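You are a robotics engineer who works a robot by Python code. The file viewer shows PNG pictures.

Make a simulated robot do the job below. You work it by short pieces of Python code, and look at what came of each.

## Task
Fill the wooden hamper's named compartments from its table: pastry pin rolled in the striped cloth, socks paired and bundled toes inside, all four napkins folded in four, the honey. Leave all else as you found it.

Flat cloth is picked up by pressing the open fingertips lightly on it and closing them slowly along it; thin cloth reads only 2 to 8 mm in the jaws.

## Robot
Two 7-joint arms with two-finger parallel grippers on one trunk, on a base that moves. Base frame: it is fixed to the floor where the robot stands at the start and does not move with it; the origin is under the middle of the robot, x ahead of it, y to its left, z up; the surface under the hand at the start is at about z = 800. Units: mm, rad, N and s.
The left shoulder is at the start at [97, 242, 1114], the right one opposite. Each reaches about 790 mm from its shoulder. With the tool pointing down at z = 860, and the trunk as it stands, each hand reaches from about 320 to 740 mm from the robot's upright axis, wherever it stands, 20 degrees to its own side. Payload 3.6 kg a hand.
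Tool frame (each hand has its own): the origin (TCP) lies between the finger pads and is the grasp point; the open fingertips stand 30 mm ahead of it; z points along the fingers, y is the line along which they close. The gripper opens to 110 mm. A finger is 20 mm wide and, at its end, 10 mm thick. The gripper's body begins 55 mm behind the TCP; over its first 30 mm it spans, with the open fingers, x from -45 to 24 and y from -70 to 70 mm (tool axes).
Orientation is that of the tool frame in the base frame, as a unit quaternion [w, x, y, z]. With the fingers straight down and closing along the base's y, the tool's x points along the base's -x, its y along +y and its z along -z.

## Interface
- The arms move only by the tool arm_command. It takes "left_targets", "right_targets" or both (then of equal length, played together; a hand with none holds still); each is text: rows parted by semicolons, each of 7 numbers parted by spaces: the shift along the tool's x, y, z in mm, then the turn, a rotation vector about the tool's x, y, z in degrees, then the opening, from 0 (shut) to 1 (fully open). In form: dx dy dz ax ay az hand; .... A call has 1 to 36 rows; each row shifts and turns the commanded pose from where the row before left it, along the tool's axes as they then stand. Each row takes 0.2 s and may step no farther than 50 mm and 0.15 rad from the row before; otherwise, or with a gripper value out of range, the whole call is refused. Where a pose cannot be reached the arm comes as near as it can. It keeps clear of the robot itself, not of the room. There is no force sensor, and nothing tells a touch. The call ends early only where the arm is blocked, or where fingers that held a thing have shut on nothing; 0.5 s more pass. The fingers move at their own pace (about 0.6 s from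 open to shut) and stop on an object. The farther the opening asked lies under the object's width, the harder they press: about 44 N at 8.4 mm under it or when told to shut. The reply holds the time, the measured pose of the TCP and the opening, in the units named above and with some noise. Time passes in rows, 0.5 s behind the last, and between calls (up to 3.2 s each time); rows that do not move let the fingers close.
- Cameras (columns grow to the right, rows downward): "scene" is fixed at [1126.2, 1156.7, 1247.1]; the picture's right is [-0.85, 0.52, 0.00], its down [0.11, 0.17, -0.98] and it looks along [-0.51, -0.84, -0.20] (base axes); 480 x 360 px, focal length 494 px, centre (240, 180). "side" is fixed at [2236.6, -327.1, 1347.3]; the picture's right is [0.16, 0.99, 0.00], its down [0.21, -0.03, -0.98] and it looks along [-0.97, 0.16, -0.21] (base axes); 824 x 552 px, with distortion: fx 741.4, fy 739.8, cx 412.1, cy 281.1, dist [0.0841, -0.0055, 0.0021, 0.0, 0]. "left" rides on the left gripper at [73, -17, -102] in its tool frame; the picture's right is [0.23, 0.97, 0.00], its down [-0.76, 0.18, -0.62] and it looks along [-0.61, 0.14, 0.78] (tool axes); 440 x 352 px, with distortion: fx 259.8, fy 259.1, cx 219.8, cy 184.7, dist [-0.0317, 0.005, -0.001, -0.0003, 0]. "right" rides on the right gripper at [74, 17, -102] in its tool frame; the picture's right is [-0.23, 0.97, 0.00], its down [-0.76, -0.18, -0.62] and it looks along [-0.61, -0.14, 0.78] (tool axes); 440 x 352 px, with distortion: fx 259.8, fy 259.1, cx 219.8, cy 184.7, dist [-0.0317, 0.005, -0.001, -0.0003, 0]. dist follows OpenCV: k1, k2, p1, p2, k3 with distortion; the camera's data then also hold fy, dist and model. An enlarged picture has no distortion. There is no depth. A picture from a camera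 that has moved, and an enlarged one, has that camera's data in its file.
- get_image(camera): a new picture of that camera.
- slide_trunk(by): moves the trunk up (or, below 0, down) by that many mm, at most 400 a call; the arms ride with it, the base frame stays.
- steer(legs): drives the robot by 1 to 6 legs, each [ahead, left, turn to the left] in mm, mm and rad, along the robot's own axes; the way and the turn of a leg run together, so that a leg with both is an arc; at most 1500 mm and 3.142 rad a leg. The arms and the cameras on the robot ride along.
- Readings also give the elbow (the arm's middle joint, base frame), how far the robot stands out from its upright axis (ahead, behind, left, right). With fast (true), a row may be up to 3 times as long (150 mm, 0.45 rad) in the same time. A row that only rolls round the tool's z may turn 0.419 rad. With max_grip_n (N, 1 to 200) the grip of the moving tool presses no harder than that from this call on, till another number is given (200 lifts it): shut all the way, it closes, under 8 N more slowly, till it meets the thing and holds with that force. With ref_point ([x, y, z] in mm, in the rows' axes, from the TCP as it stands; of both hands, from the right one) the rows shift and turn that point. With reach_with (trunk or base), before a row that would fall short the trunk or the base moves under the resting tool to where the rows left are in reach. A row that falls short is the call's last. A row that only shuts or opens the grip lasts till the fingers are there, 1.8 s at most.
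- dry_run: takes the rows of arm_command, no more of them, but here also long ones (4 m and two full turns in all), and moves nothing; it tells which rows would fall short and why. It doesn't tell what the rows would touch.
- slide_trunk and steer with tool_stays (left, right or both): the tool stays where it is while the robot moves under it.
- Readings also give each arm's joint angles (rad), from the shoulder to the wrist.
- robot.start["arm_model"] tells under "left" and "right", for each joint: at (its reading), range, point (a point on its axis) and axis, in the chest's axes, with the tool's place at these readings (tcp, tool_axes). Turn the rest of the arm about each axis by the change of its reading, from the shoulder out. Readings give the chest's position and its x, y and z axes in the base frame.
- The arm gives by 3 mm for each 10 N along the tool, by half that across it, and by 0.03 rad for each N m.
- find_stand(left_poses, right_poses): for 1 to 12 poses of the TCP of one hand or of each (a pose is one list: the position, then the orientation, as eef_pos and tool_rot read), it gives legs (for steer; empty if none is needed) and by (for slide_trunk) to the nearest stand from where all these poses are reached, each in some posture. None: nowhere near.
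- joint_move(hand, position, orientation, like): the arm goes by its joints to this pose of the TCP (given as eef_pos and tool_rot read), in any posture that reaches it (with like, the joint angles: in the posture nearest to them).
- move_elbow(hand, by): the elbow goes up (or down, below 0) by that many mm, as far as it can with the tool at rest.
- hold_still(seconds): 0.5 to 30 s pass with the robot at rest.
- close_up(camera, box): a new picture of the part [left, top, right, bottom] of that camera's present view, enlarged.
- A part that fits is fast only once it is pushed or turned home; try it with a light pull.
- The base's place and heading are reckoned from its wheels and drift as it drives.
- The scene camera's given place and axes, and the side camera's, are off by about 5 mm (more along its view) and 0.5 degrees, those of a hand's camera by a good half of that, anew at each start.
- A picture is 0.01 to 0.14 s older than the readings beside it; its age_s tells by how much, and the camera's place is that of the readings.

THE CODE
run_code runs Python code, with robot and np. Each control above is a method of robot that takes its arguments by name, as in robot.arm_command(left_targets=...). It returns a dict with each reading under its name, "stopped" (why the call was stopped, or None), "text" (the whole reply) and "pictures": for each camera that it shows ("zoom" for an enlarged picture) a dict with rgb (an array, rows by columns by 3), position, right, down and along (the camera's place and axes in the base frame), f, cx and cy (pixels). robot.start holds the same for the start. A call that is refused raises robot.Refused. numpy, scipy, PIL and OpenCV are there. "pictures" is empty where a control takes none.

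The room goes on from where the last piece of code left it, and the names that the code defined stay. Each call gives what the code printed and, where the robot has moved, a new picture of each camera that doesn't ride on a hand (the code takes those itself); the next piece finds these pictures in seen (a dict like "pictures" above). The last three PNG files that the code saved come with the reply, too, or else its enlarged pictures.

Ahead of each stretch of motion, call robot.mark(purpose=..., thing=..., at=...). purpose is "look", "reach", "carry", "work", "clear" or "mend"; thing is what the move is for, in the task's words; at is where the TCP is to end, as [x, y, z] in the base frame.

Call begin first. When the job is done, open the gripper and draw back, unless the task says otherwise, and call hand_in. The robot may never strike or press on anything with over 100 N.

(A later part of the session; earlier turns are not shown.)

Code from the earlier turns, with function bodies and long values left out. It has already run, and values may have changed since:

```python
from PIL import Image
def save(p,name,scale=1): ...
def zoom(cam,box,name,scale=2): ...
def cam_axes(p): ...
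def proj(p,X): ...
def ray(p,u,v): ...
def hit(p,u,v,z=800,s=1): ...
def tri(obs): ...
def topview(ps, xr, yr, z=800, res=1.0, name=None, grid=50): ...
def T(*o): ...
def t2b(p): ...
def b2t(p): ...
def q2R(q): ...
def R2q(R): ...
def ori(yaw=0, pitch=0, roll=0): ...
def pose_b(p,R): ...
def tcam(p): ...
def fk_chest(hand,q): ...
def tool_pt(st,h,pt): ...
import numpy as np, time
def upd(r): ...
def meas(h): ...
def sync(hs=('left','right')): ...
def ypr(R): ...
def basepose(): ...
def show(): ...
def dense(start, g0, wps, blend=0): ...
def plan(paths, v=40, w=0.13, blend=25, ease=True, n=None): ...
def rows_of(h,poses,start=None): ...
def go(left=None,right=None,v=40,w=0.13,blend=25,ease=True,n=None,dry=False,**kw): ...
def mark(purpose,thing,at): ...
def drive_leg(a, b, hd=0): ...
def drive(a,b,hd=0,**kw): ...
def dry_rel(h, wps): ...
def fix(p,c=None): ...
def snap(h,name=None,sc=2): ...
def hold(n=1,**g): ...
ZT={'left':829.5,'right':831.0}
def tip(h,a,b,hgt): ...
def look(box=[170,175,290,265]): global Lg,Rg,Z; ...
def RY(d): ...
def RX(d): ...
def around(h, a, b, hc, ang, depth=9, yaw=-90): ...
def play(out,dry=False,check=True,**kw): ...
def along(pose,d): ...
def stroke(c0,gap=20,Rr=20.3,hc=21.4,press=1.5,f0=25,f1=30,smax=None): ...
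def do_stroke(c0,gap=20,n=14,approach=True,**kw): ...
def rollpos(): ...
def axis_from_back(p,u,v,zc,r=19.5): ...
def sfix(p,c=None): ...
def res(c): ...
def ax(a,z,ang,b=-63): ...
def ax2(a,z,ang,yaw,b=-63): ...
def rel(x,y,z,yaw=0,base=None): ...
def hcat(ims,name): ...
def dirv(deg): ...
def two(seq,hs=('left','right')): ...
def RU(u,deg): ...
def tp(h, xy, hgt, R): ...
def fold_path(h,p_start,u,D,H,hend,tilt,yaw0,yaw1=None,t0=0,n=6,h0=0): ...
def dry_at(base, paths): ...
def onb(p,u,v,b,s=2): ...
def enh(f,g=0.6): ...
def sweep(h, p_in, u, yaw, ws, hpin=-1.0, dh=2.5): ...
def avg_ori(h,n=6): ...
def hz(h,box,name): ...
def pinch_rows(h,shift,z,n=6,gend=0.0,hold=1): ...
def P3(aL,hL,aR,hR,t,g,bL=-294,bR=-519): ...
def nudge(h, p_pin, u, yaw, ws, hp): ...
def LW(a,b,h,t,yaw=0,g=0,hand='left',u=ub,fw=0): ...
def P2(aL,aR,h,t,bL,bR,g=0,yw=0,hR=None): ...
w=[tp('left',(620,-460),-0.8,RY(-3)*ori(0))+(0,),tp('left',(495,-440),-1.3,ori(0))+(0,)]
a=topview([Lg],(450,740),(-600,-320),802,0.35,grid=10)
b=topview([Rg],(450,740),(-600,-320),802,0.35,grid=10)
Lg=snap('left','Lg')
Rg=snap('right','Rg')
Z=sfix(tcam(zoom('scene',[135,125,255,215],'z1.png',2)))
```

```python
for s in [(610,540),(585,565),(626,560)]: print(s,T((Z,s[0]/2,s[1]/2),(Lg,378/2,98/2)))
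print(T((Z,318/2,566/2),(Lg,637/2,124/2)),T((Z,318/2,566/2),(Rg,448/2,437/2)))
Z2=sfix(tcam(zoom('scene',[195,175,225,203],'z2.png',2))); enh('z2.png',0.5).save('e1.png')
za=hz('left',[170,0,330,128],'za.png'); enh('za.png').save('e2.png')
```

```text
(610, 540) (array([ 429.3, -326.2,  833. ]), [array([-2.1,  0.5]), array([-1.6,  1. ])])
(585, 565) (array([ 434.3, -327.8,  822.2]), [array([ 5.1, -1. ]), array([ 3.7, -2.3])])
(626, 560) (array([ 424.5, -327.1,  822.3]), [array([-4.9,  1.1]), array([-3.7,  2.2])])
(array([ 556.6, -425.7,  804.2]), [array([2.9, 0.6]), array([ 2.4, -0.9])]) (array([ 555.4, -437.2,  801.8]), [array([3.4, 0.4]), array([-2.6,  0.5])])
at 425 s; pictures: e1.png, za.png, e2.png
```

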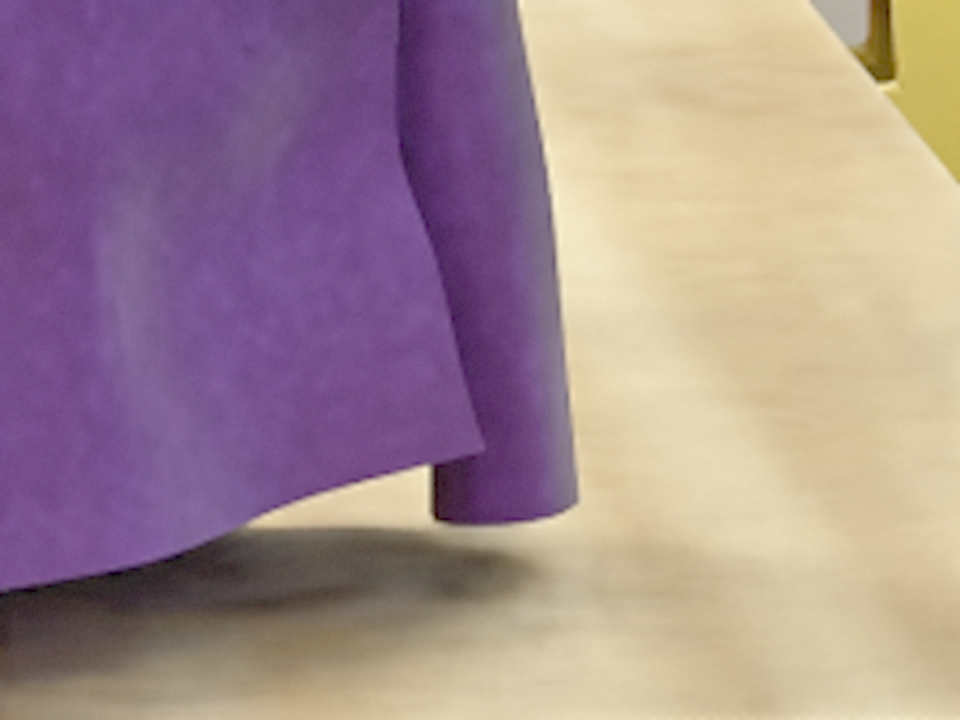

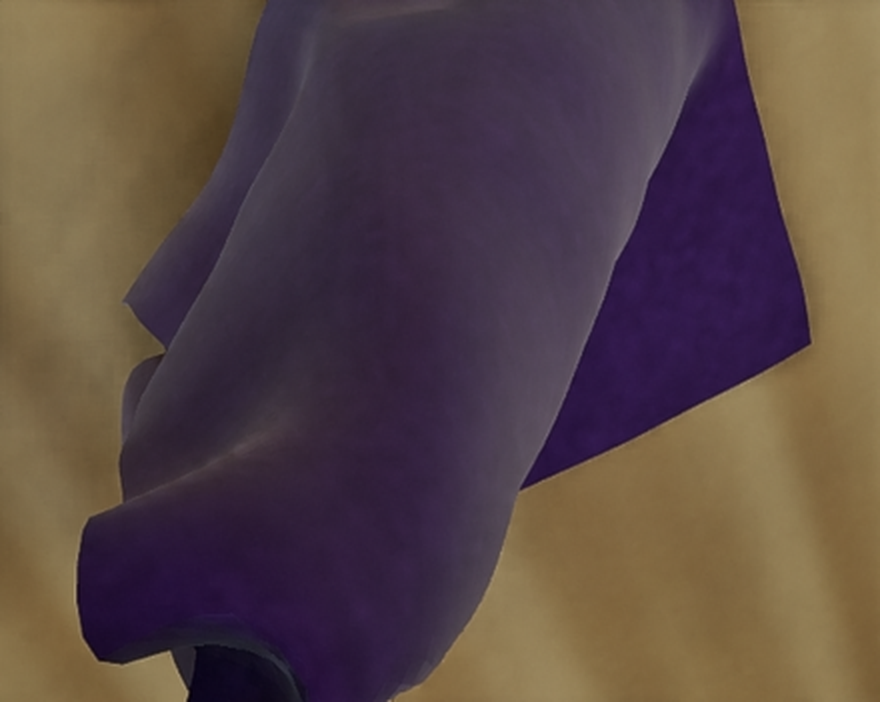

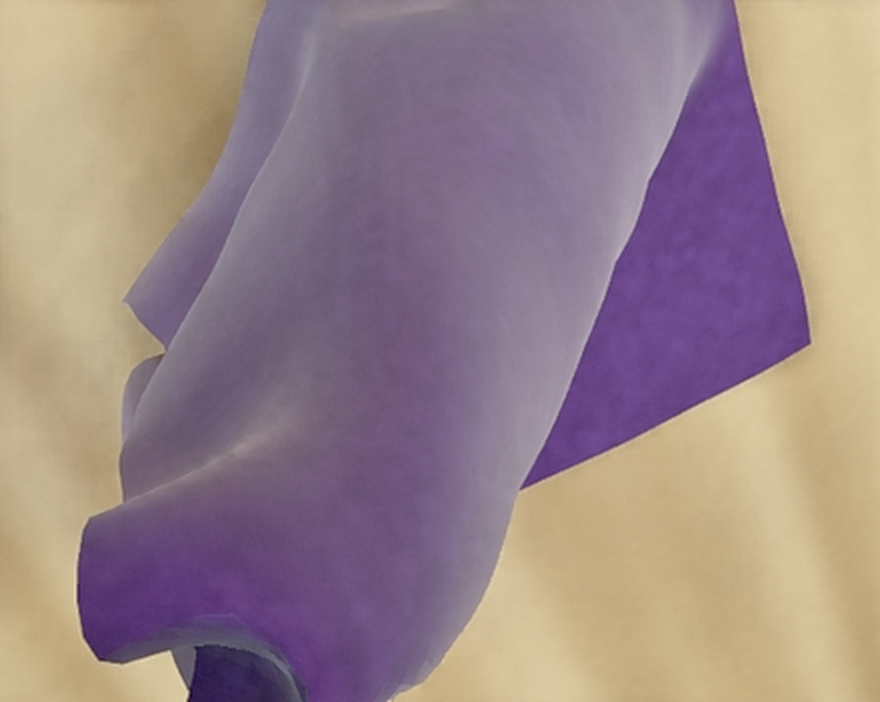

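```python
ur=dirv(-90)
Lw=[(tip('left',480,-365,325),ori(-110),0),(tip('left',500,-380,335),ori(-20),0)]
Rw=[([505,-610,945],RU(ur,25)*ori(90),0.34),([480,-590,950],RU(ur,55)*ori(90),0.3)]
print(go(left=Lw,right=Rw,dry=True))
mark('work','purple napkin',[500,-380,1165])
go(left=Lw,right=Rw,v=30,w=0.11)
show()
```

```text
17 rows: left hand would fall short: row 4, 9 (row 4: joint 5 at its end (1 is at the shoulder); short by 9.0 mm and 0.035 rad; another posture of the arm reaches the last pose; )
False
Traceback (most recent call last):
  File "code148", line 6, in <module>
    go(left=Lw,right=Rw,v=30,w=0.11)
    ~~^^^^^^^^^^^^^^^^^^^^^^^^^^^^^^
RuntimeError: not moved: left hand would fall short: row 5 (row 5: joint 5 at its end (1 is at the shoulder); short by 10.0 mm and 0.07 rad; another posture of the arm reaches the last pose; )
at 425 s; pictures: scene, side
```

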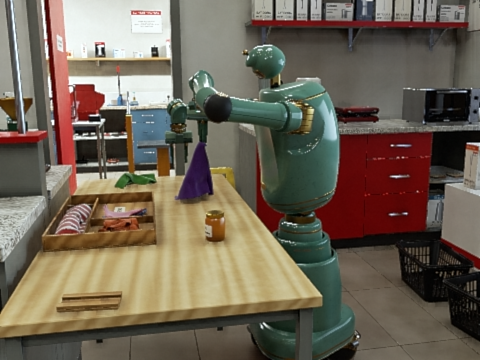

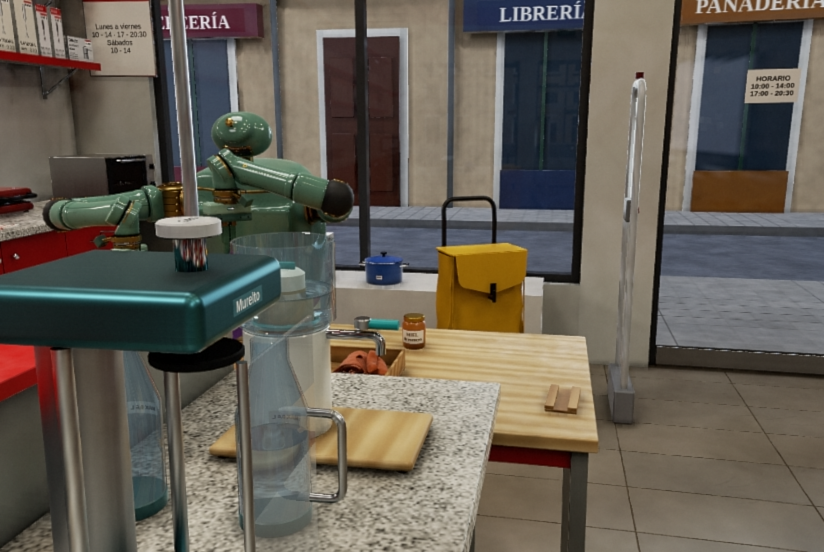

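```python
Lg=snap('left','Lg'); Rg=snap('right','Rg')
hcat([enh('Lg.png'),enh('Rg.png')],'h.png')
Z=sfix(tcam(zoom('scene',[120,95,270,210],'z1.png',2))); enh('z1.png',0.6).save('e1.png')
```

```text
at 425 s; pictures: h.png, z1.png, e1.png
```

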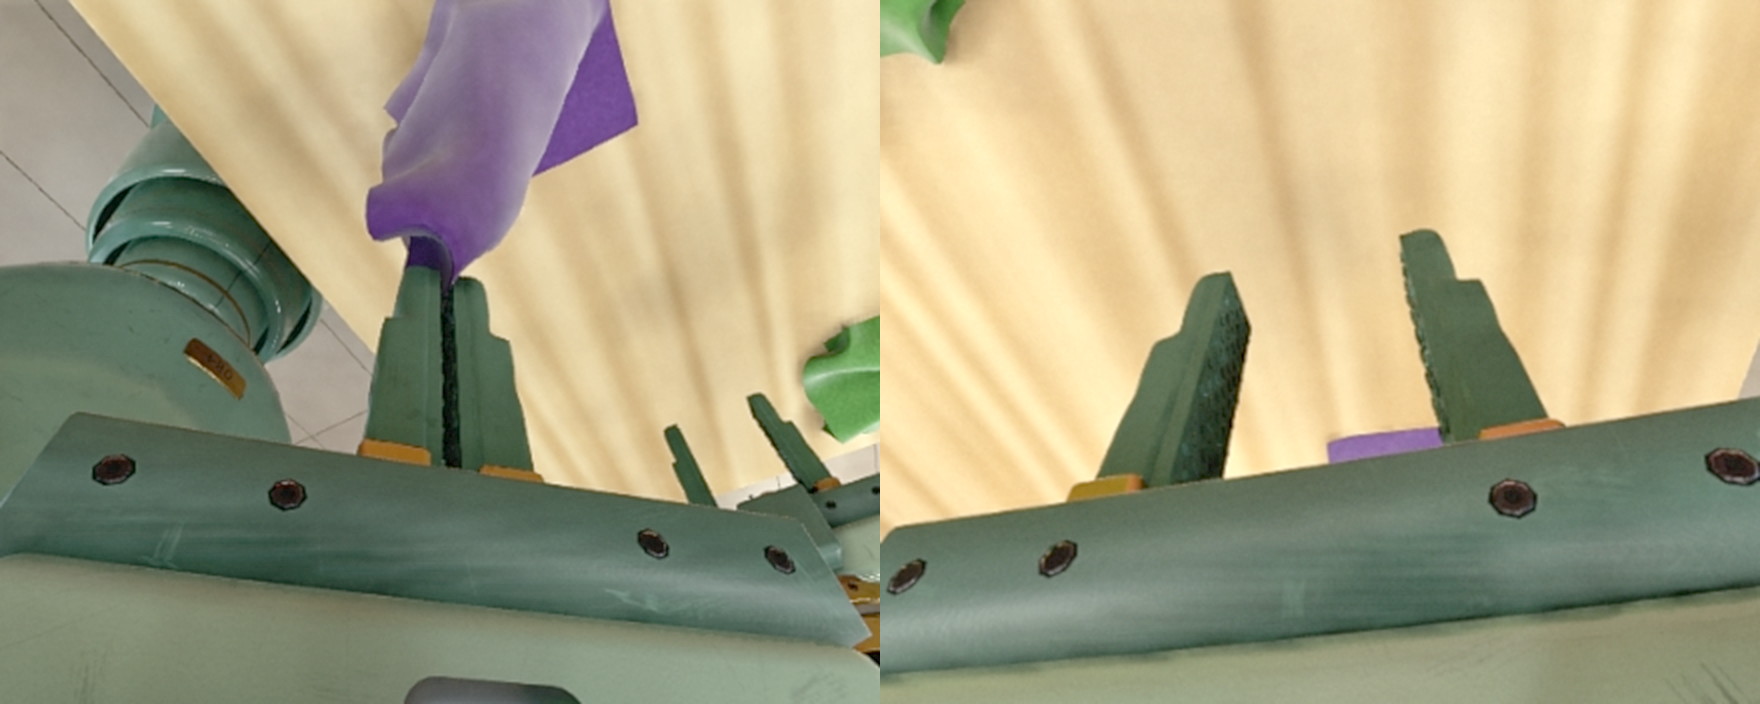

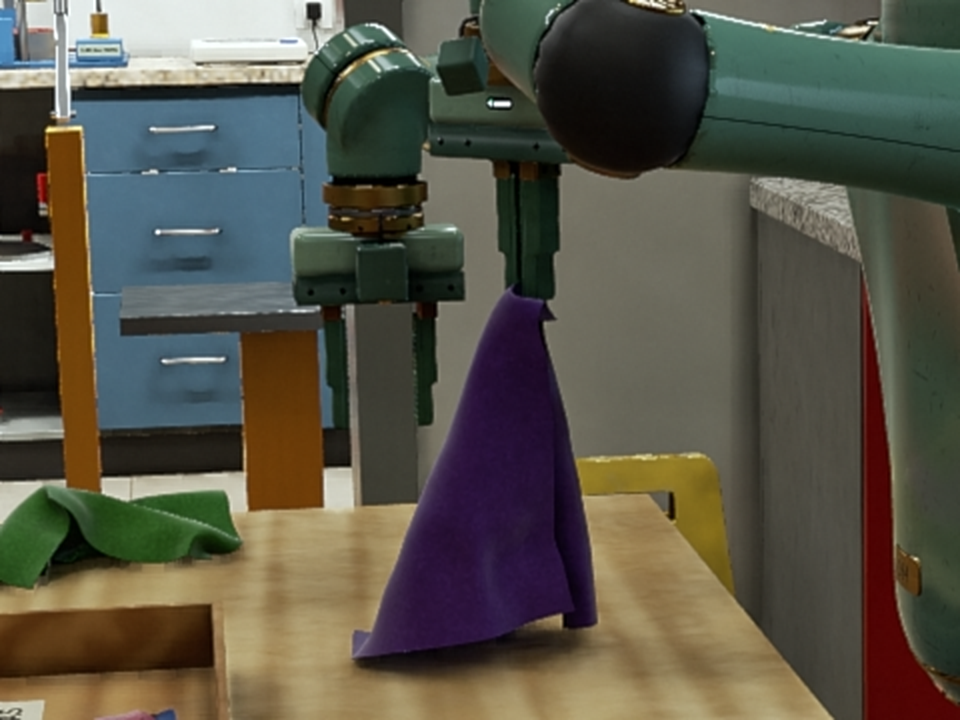

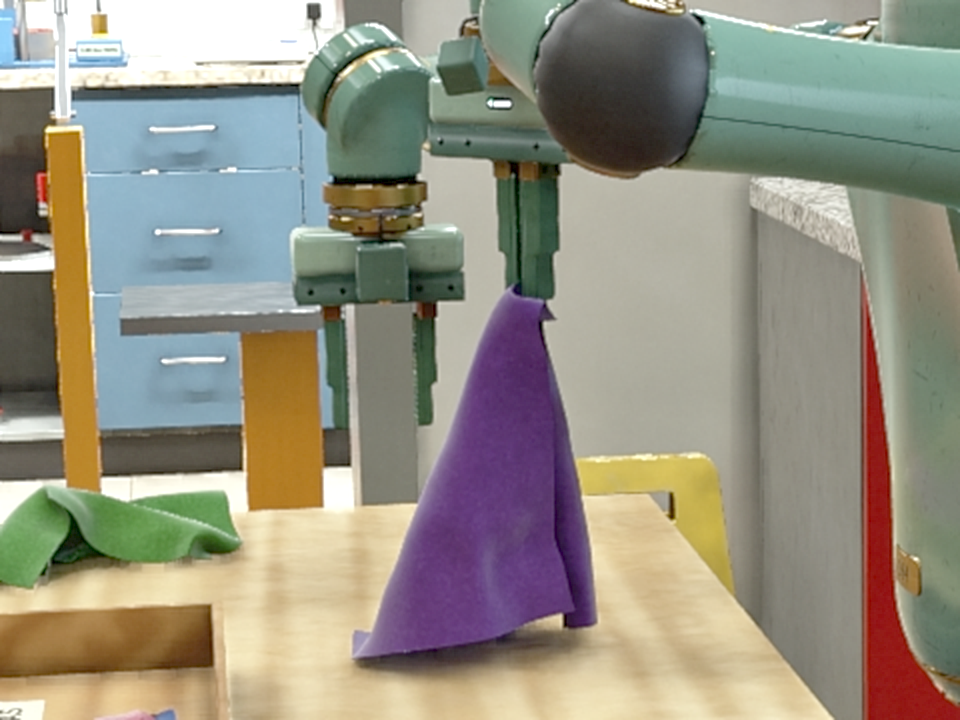

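```python
def HL(a,b,h,yaw,lean,d=160,g=0): return tp('left',(a,b),h,RU(dirv(d),lean)*ori(yaw))+(g,)
for lean in (12,20):
    Lw=[HL(480,-365,310,-110,lean),HL(500,-375,318,-20,lean)]
    print(lean,go(left=Lw,right=Rw,v=30,w=0.11,dry=True))
```

```text
21 rows: every row is in reach
12 True
21 rows: every row is in reach
20 True
at 425 s; pictures: scene, side
```

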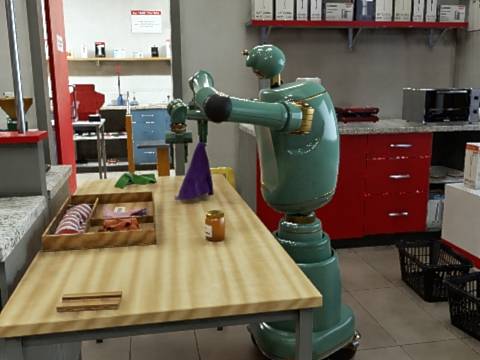

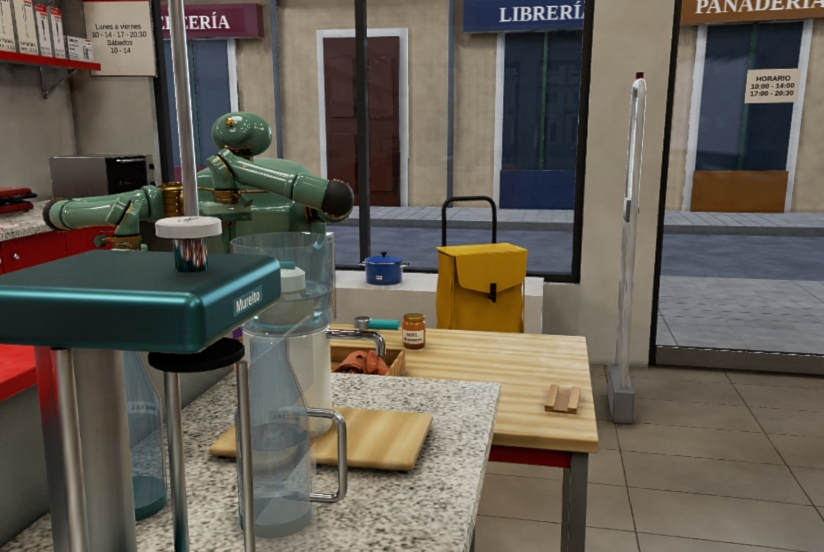

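```python
show()
import inspect
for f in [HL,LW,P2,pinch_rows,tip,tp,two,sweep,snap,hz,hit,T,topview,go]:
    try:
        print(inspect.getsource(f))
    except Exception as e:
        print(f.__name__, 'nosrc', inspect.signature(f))
p=sfix(tcam(zoom('scene',[135,125,255,215],'s0.png',2)))
```

```text
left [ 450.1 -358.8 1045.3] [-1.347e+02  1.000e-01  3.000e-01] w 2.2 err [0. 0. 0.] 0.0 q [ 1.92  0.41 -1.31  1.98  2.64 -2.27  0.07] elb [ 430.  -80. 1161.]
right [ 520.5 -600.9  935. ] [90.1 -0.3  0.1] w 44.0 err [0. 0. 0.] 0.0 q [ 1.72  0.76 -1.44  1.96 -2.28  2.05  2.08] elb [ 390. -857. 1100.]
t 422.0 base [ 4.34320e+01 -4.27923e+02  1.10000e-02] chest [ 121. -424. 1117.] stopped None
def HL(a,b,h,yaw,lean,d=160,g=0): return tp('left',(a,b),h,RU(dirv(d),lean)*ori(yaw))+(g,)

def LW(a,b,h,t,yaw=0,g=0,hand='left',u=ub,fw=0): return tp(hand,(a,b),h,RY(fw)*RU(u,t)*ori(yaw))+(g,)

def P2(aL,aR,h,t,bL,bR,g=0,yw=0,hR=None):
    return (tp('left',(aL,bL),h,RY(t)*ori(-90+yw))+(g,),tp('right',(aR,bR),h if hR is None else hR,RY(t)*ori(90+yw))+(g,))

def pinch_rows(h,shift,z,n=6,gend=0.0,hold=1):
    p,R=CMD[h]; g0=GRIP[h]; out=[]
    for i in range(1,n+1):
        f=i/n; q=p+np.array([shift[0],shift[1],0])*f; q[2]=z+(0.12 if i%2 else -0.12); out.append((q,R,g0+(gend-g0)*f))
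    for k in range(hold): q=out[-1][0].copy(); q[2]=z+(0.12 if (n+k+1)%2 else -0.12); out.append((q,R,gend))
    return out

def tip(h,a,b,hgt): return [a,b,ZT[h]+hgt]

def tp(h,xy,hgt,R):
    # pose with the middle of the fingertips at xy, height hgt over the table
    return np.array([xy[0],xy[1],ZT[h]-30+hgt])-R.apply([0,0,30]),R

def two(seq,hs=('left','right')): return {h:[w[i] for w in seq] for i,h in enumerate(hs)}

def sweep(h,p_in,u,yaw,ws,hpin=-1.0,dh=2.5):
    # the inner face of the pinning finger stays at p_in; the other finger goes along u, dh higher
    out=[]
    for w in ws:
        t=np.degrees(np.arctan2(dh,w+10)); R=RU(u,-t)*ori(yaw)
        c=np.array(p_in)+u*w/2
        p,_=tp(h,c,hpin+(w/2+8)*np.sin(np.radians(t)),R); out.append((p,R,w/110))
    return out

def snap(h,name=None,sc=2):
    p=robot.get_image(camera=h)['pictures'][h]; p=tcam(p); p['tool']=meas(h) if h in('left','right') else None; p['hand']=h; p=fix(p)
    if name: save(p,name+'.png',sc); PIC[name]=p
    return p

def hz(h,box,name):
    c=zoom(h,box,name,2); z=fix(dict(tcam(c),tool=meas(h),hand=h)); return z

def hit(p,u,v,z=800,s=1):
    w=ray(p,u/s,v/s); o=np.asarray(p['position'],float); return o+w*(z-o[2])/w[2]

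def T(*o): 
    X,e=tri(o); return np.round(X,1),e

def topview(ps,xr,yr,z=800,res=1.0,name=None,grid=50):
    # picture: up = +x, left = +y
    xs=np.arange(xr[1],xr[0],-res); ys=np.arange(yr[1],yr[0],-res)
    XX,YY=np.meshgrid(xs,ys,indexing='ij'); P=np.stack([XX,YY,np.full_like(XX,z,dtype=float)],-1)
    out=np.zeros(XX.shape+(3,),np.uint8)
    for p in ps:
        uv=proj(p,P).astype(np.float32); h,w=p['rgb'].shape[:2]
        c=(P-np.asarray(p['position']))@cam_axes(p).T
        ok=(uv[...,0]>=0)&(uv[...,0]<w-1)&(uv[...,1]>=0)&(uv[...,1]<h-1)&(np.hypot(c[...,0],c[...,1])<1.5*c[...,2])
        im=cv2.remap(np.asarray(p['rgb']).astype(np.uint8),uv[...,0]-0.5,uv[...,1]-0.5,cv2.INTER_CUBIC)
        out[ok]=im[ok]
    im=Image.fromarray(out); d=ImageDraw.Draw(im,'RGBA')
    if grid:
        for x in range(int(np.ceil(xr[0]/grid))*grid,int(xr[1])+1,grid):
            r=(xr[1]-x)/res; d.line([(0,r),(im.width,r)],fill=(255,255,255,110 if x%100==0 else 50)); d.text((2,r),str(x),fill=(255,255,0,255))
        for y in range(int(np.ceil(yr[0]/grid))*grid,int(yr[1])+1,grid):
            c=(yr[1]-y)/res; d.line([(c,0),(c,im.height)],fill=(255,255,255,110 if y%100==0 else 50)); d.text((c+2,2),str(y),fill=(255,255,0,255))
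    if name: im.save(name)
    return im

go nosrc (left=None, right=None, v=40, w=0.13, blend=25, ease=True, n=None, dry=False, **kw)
at 425 s; pictures: s0.png
```

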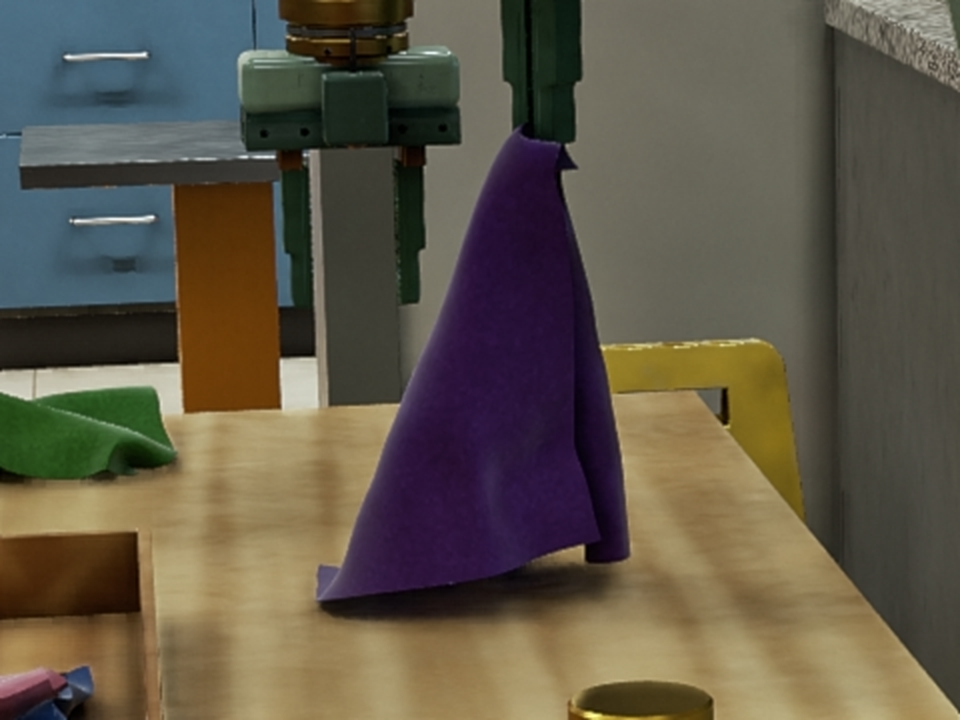

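```python
ur=dirv(-90)
Lw=[HL(480,-365,310,-110,12),HL(500,-375,318,-20,12)]
Rw=[([505,-610,945],RU(ur,25)*ori(90),0.34),([480,-590,950],RU(ur,55)*ori(90),0.3)]
mark('work','purple napkin',Lw[-1][0])
go(left=Lw,right=Rw,v=30,w=0.11)
show()
```

```text
left [ 494.1 -375.1 1145.8] [-20.1  11.7   0.1] w 2.2 err [-0.  -2.2 -1. ] 0.4 q [ 2.5   0.39 -1.69  1.76  2.63 -1.8   1.55] elb [ 367.  -89. 1304.]
right [ 479.  -590.6  950.1] [89.7 55.5  0.1] w 34.0 err [-1.  -0.6  0.1] 0.5 q [ 1.05  1.16 -0.88  2.1  -1.43  1.18  1.92] elb [ 265. -941. 1028.]
t 429.6 base [ 4.34320e+01 -4.27923e+02  1.10000e-02] chest [ 121. -424. 1117.] stopped None
at 430 s; pictures: scene, side
```

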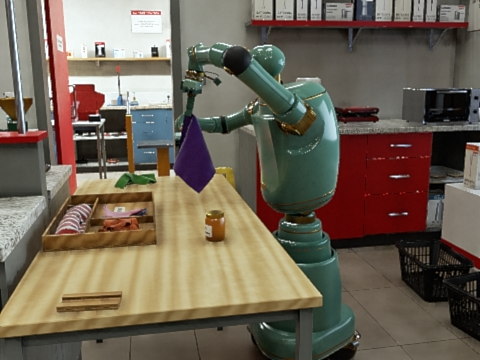

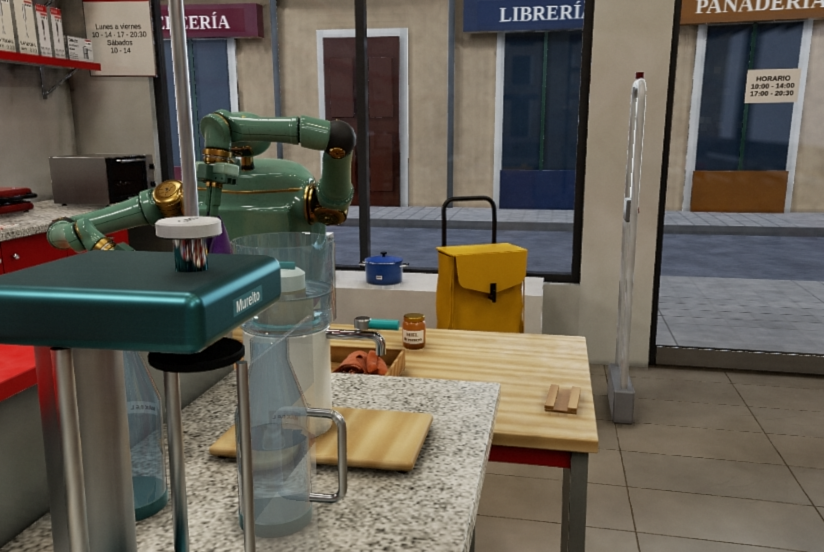

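```python
ps=sfix(tcam(zoom('scene',[125,105,265,210],'s0.png',2)))
pr=snap('right','r0'); pl=snap('left','l0')
```

```text
at 432 s; pictures: s0.png, r0.png, l0.png
```

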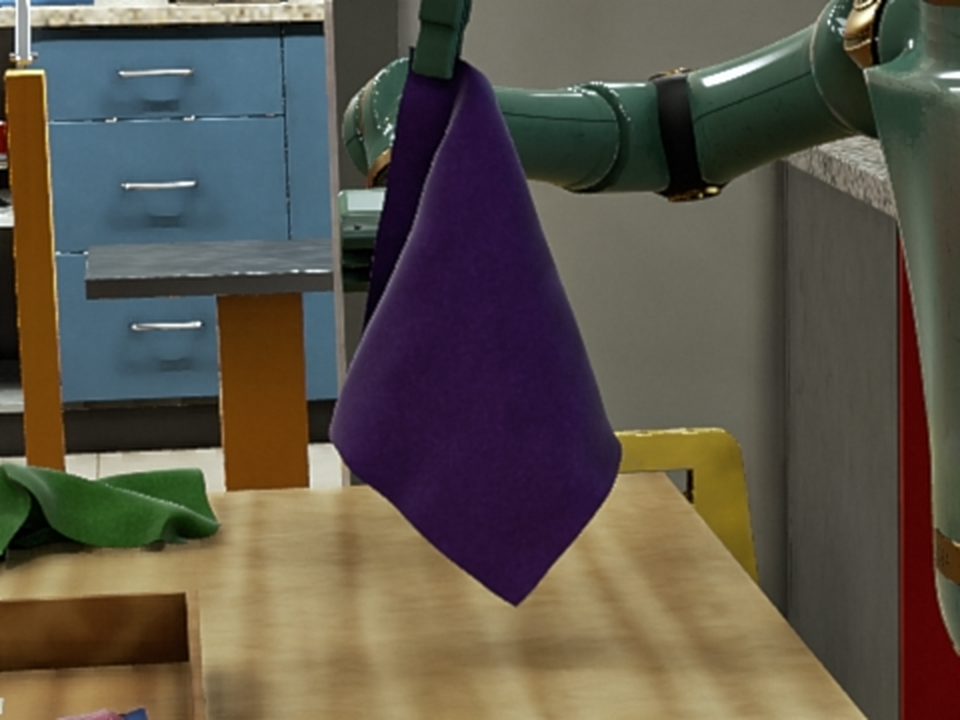

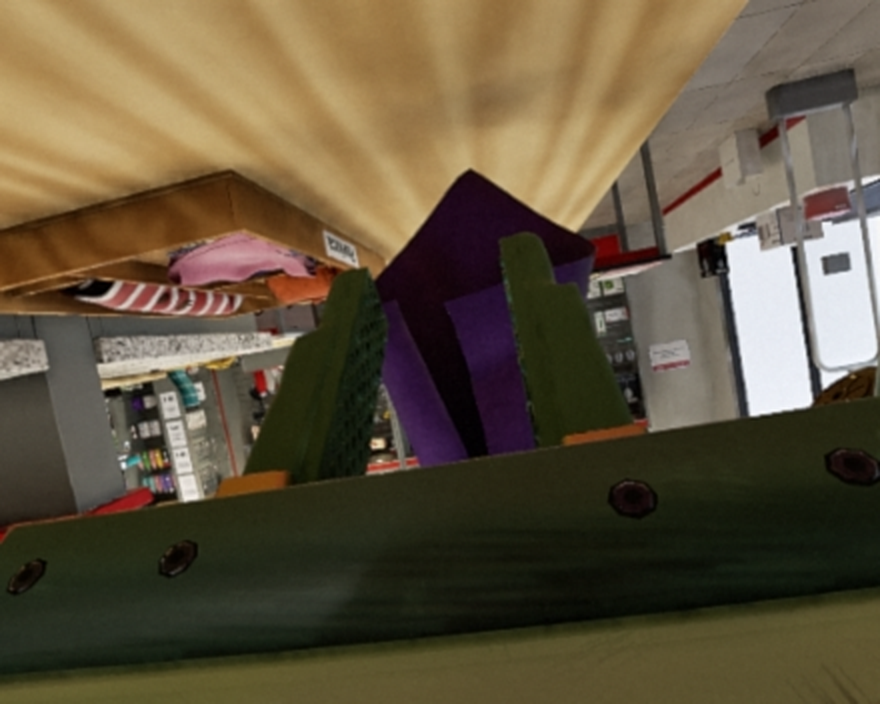

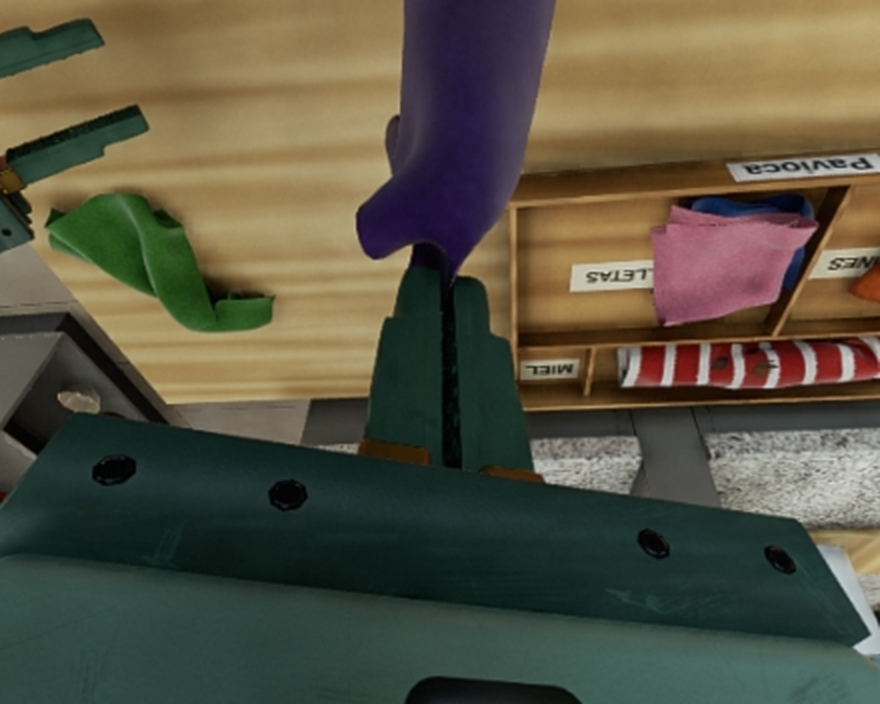

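```python
z1=hz('right',[165,70,325,240],'z1.png')
im=Image.open('z1.png').rotate(180); 
arr=(255*(np.asarray(im.convert('RGB'))/255.)**0.6).astype(np.uint8); Image.fromarray(arr).save('z1r.png'); print(im.size)
z2=hz('left',[150,0,300,150],'z2.png')
print(pr['position'],pl['position'],ps['position'])
print(T((ps,517/2,605/2),(pr,470/2,169/2)))
for b in (-380,-400,-420,-440):
    print(b,onb(pr,447/2,301/2,b).round(),onb(pr,397/2,300/2,b).round())
```

```text
(880, 702)
[ 462.83038711 -706.75395842  948.43042202] [ 397.49075959 -358.78530116 1230.15403145] [ 667.72702771 1490.67968128 1245.06675495]
(array([ 469.5, -324.8,  832.7]), [array([-0.6,  0.2]), array([ 0.5, -0. ])])
-380 [ 625. -380.  801.] [ 642. -380.  796.]
-400 [ 615. -400.  810.] [ 631. -400.  805.]
-420 [ 605. -420.  819.] [ 620. -420.  815.]
-440 [ 595. -440.  828.] [ 609. -440.  824.]
at 432 s; pictures: z1.png, z1r.png, z2.png
```

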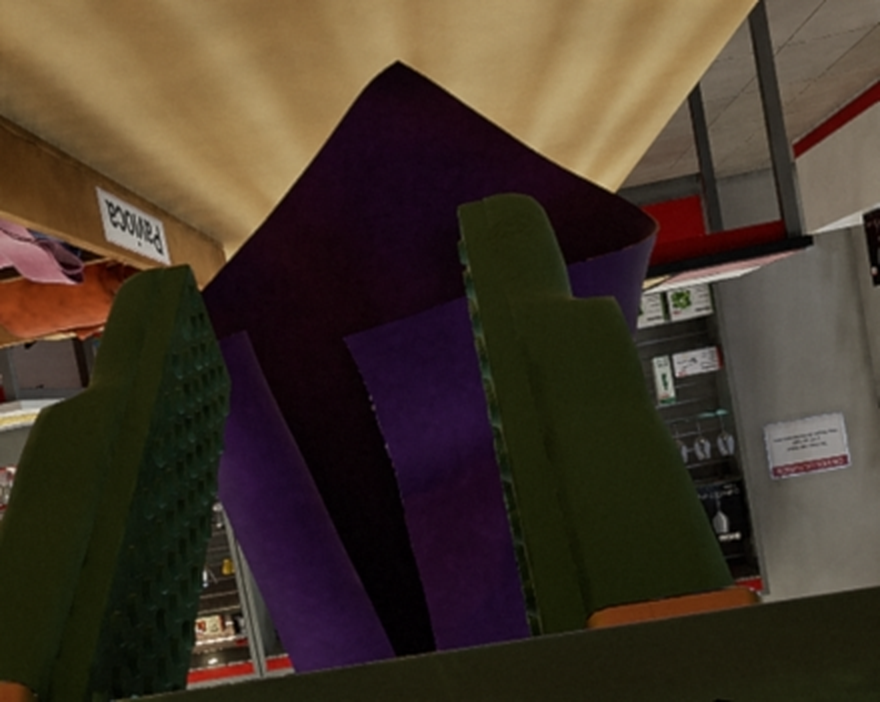

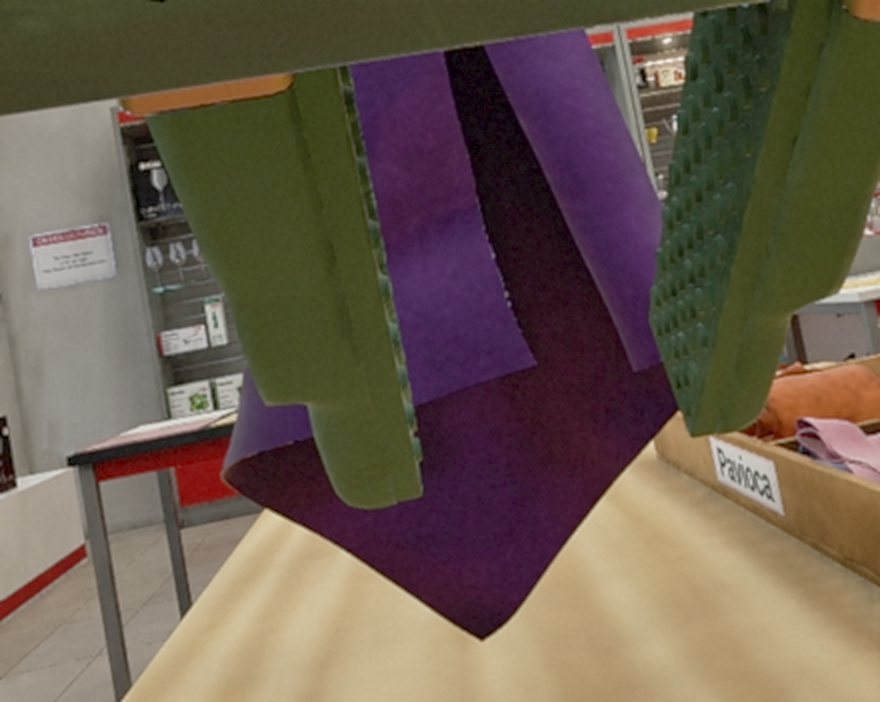

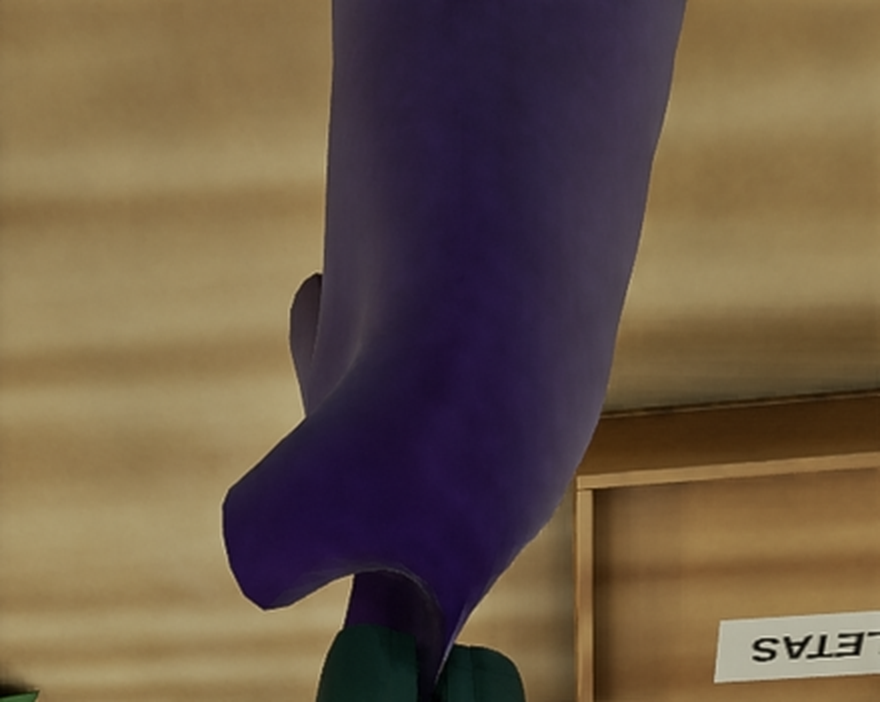

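```python
W,H=880,702
def unrot(u,v): return (W-u)/2,(H-v)/2
print(T((ps,622/2,447/2),(z1,*unrot(224,478))))
print(T((ps,331/2,432/2),(z1,*unrot(680,410))))
print(T((ps,517/2,605/2),(z1,*unrot(483,640))))
o=np.array(z1['position']); ft=np.array([500,-375,1117.])
for nm,(u,v) in dict(P4=(536,365),e1=(480,215),e2=(445,55),bot=(420,402),bot2=(300,440),P2t=(635,372)).items():
    w=ray(z1,*unrot(u,v)); print(nm,[(tuple((o+w*(b-o[1])/w[1]).round().astype(int)),int(np.linalg.norm(o+w*(b-o[1])/w[1]-ft))) for b in (-380,-400,-420,-440)])
o2=np.array(z2['position'])
for nm,(u,v) in dict(a=(318,274),b=(291,320),c=(305,410),d=(325,270),e=(332,0),f=(688,0)).items():
    w=ray(z2,u/2,v/2); print(nm,[tuple((o2+w*(z-o2[2])/w[2]).round().astype(int)) for z in (1050,1000,950,920,890)])
ps2=sfix(tcam(zoom('scene',[165,108,215,158],'s1.png',2))); enh('s1.png',0.6)
```

```text
(array([ 402.1, -371.3,  910.7]), [array([ 0.3, -0.2]), array([-0.7, -0.5])])
(array([ 550.9, -396.2,  913.4]), [array([11.2,  6.4]), array([-17.7,  16. ])])
(array([ 469.5, -325. ,  832.7]), [array([-0.7,  0.2]), array([ 1.2, -0.1])])
P4 [((np.int64(500), np.int64(-380), np.int64(927)), 190), ((np.int64(498), np.int64(-400), np.int64(928)), 190), ((np.int64(496), np.int64(-420), np.int64(929)), 193), ((np.int64(493), np.int64(-440), np.int64(931)), 197)]
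e1 [((np.int64(492), np.int64(-380), np.int64(975)), 141), ((np.int64(490), np.int64(-400), np.int64(974)), 145), ((np.int64(488), np.int64(-420), np.int64(972)), 152), ((np.int64(486), np.int64(-440), np.int64(970)), 160)]
e2 [((np.int64(490), np.int64(-380), np.int64(1027)), 90), ((np.int64(489), np.int64(-400), np.int64(1022)), 98), ((np.int64(487), np.int64(-420), np.int64(1017)), 110), ((np.int64(485), np.int64(-440), np.int64(1012)), 124)]
bot [((np.int64(463), np.int64(-380), np.int64(923)), 197), ((np.int64(463), np.int64(-400), np.int64(924)), 197), ((np.int64(463), np.int64(-420), np.int64(926)), 199), ((np.int64(463), np.int64(-440), np.int64(927)), 203)]
bot2 [((np.int64(427), np.int64(-380), np.int64(919)), 211), ((np.int64(429), np.int64(-400), np.int64(920)), 210), ((np.int64(431), np.int64(-420), np.int64(922)), 211), ((np.int64(433), np.int64(-440), np.int64(924)), 214)]
P2t [((np.int64(531), np.int64(-380), np.int64(918)), 200), ((np.int64(526), np.int64(-400), np.int64(920)), 200), ((np.int64(522), np.int64(-420), np.int64(922)), 201), ((np.int64(518), np.int64(-440), np.int64(924)), 204)]
a [(np.int64(473), np.int64(-391), np.int64(1050)), (np.int64(494), np.int64(-400), np.int64(1000)), (np.int64(515), np.int64(-409), np.int64(950)), (np.int64(528), np.int64(-414), np.int64(920)), (np.int64(540), np.int64(-419), np.int64(890))]
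b [(np.int64(479), np.int64(-396), np.int64(1050)), (np.int64(502), np.int64(-407), np.int64(1000)), (np.int64(525), np.int64(-417), np.int64(950)), (np.int64(539), np.int64(-423), np.int64(920)), (np.int64(552), np.int64(-430), np.int64(890))]
c [(np.int64(494), np.int64(-397), np.int64(1050)), (np.int64(521), np.int64(-408), np.int64(1000)), (np.int64(548), np.int64(-418), np.int64(950)), (np.int64(564), np.int64(-425), np.int64(920)), (np.int64(580), np.int64(-431), np.int64(890))]
d [(np.int64(473), np.int64(-390), np.int64(1050)), (np.int64(493), np.int64(-398), np.int64(1000)), (np.int64(514), np.int64(-407), np.int64(950)), (np.int64(527), np.int64(-412), np.int64(920)), (np.int64(539), np.int64(-417), np.int64(890))]
e [(np.int64(440), np.int64(-383), np.int64(1050)), (np.int64(452), np.int64(-389), np.int64(1000)), (np.int64(463), np.int64(-396), np.int64(950)), (np.int64(470), np.int64(-400), np.int64(920)), (np.int64(477), np.int64(-404), np.int64(890))]
f [(np.int64(445), np.int64(-338), np.int64(1050)), (np.int64(458), np.int64(-332), np.int64(1000)), (np.int64(472), np.int64(-326), np.int64(950)), (np.int64(480), np.int64(-323), np.int64(920)), (np.int64(487), np.int64(-319), np.int64(890))]
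at 432 s; pictures: s1.png
```

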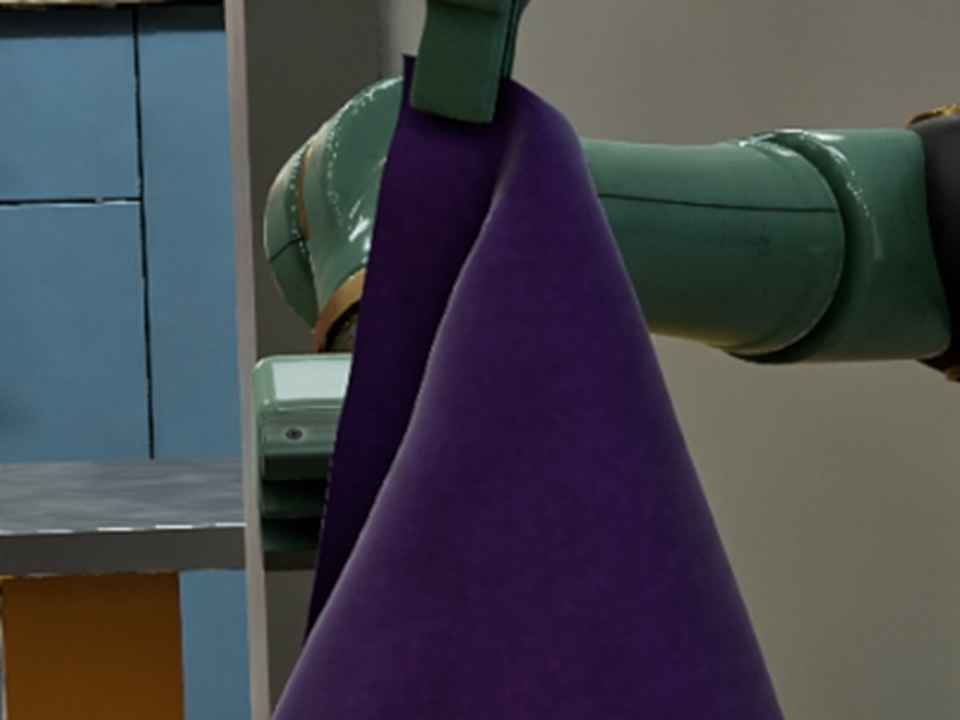

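```python
def RC(dirdeg,lean): return RU(dirv(dirdeg-180),lean)*ori(dirdeg)
def ftp(ft,R): return np.array(ft,float)-R.apply([0,0,30])
for dd,ln in [(135,78),(135,70),(128,75),(120,75)]:
    R=RC(dd,ln); d=R.apply([0,0,1]); end=np.array([484,-400,942.])+15*d
    w=[(ftp(end-70*d,R),R,0.33),(ftp(end,R),R,0.33)]
    print(dd,ln,d.round(2))
    try: print(go(right=w,v=30,w=0.11,dry=True))
    except Exception as e: print('X',e)
```

```text
135 78 [-0.69  0.69 -0.21]
12 rows: every row is in reach
True
135 70 [-0.66  0.66 -0.34]
12 rows: every row is in reach
True
128 75 [-0.59  0.76 -0.26]
11 rows: every row is in reach
True
120 75 [-0.48  0.84 -0.26]
10 rows: every row is in reach
True
at 432 s; pictures: scene, side
```

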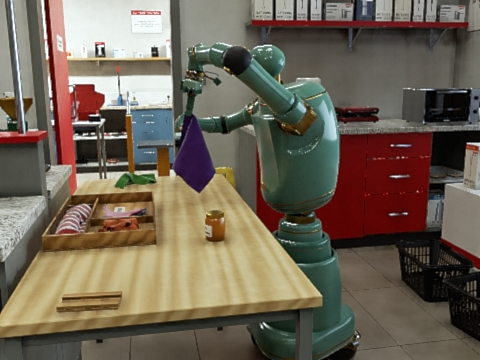

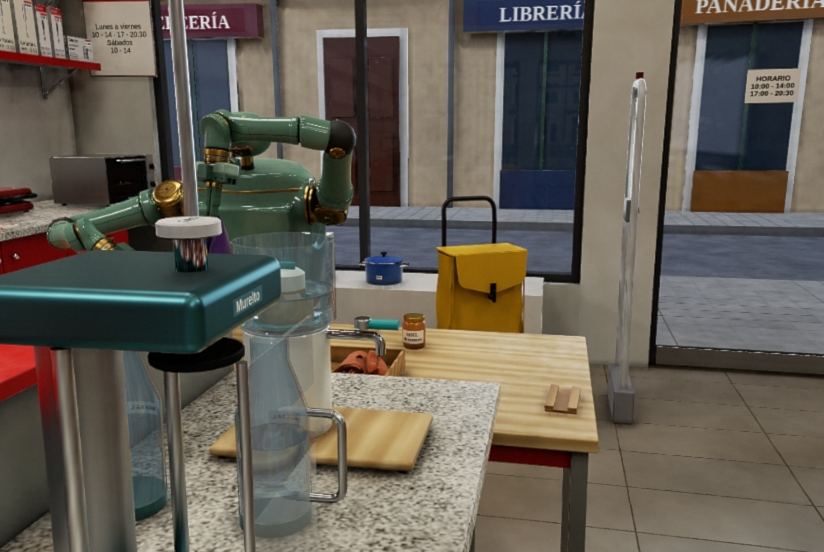

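```python
Rc=RC(128,75); dc=Rc.apply([0,0,1]); end=np.array([484,-400,942.])+15*dc
mark('reach','purple napkin',ftp(end,Rc))
go(right=[(ftp(end-92*dc,Rc),Rc,0.33)],v=30,w=0.11)
show()
z3=hz('right',[130,40,340,240],'z3.png')
im=Image.open('z3.png').rotate(180); arr=(255*(np.asarray(im.convert('RGB'))/255.)**0.6).astype(np.uint8); Image.fromarray(arr).save('z3r.png'); print(im.size)
pl=snap('left','l0')
```

```text
left [ 494.7 -374.3 1146.4] [-20.3  11.7   0.2] w 2.2 err [ 0.5 -1.4 -0.4] 0.4 q [ 2.5   0.39 -1.69  1.76  2.63 -1.81  1.55] elb [ 367.  -88. 1305.]
right [ 547.6 -482.1  969.9] [128.3  75.2  -0.7] w 37.0 err [ 0.  -0.6  0.2] 0.5 q [ 1.37  0.47 -1.12  1.22 -1.33  1.95  1.02] elb [ 414. -781. 1005.]
t 434.0 base [ 4.34320e+01 -4.27923e+02  1.10000e-02] chest [ 121. -424. 1117.] stopped None
(880, 702)
at 435 s; pictures: scene, side, z3.png, z3r.png, l0.png
```

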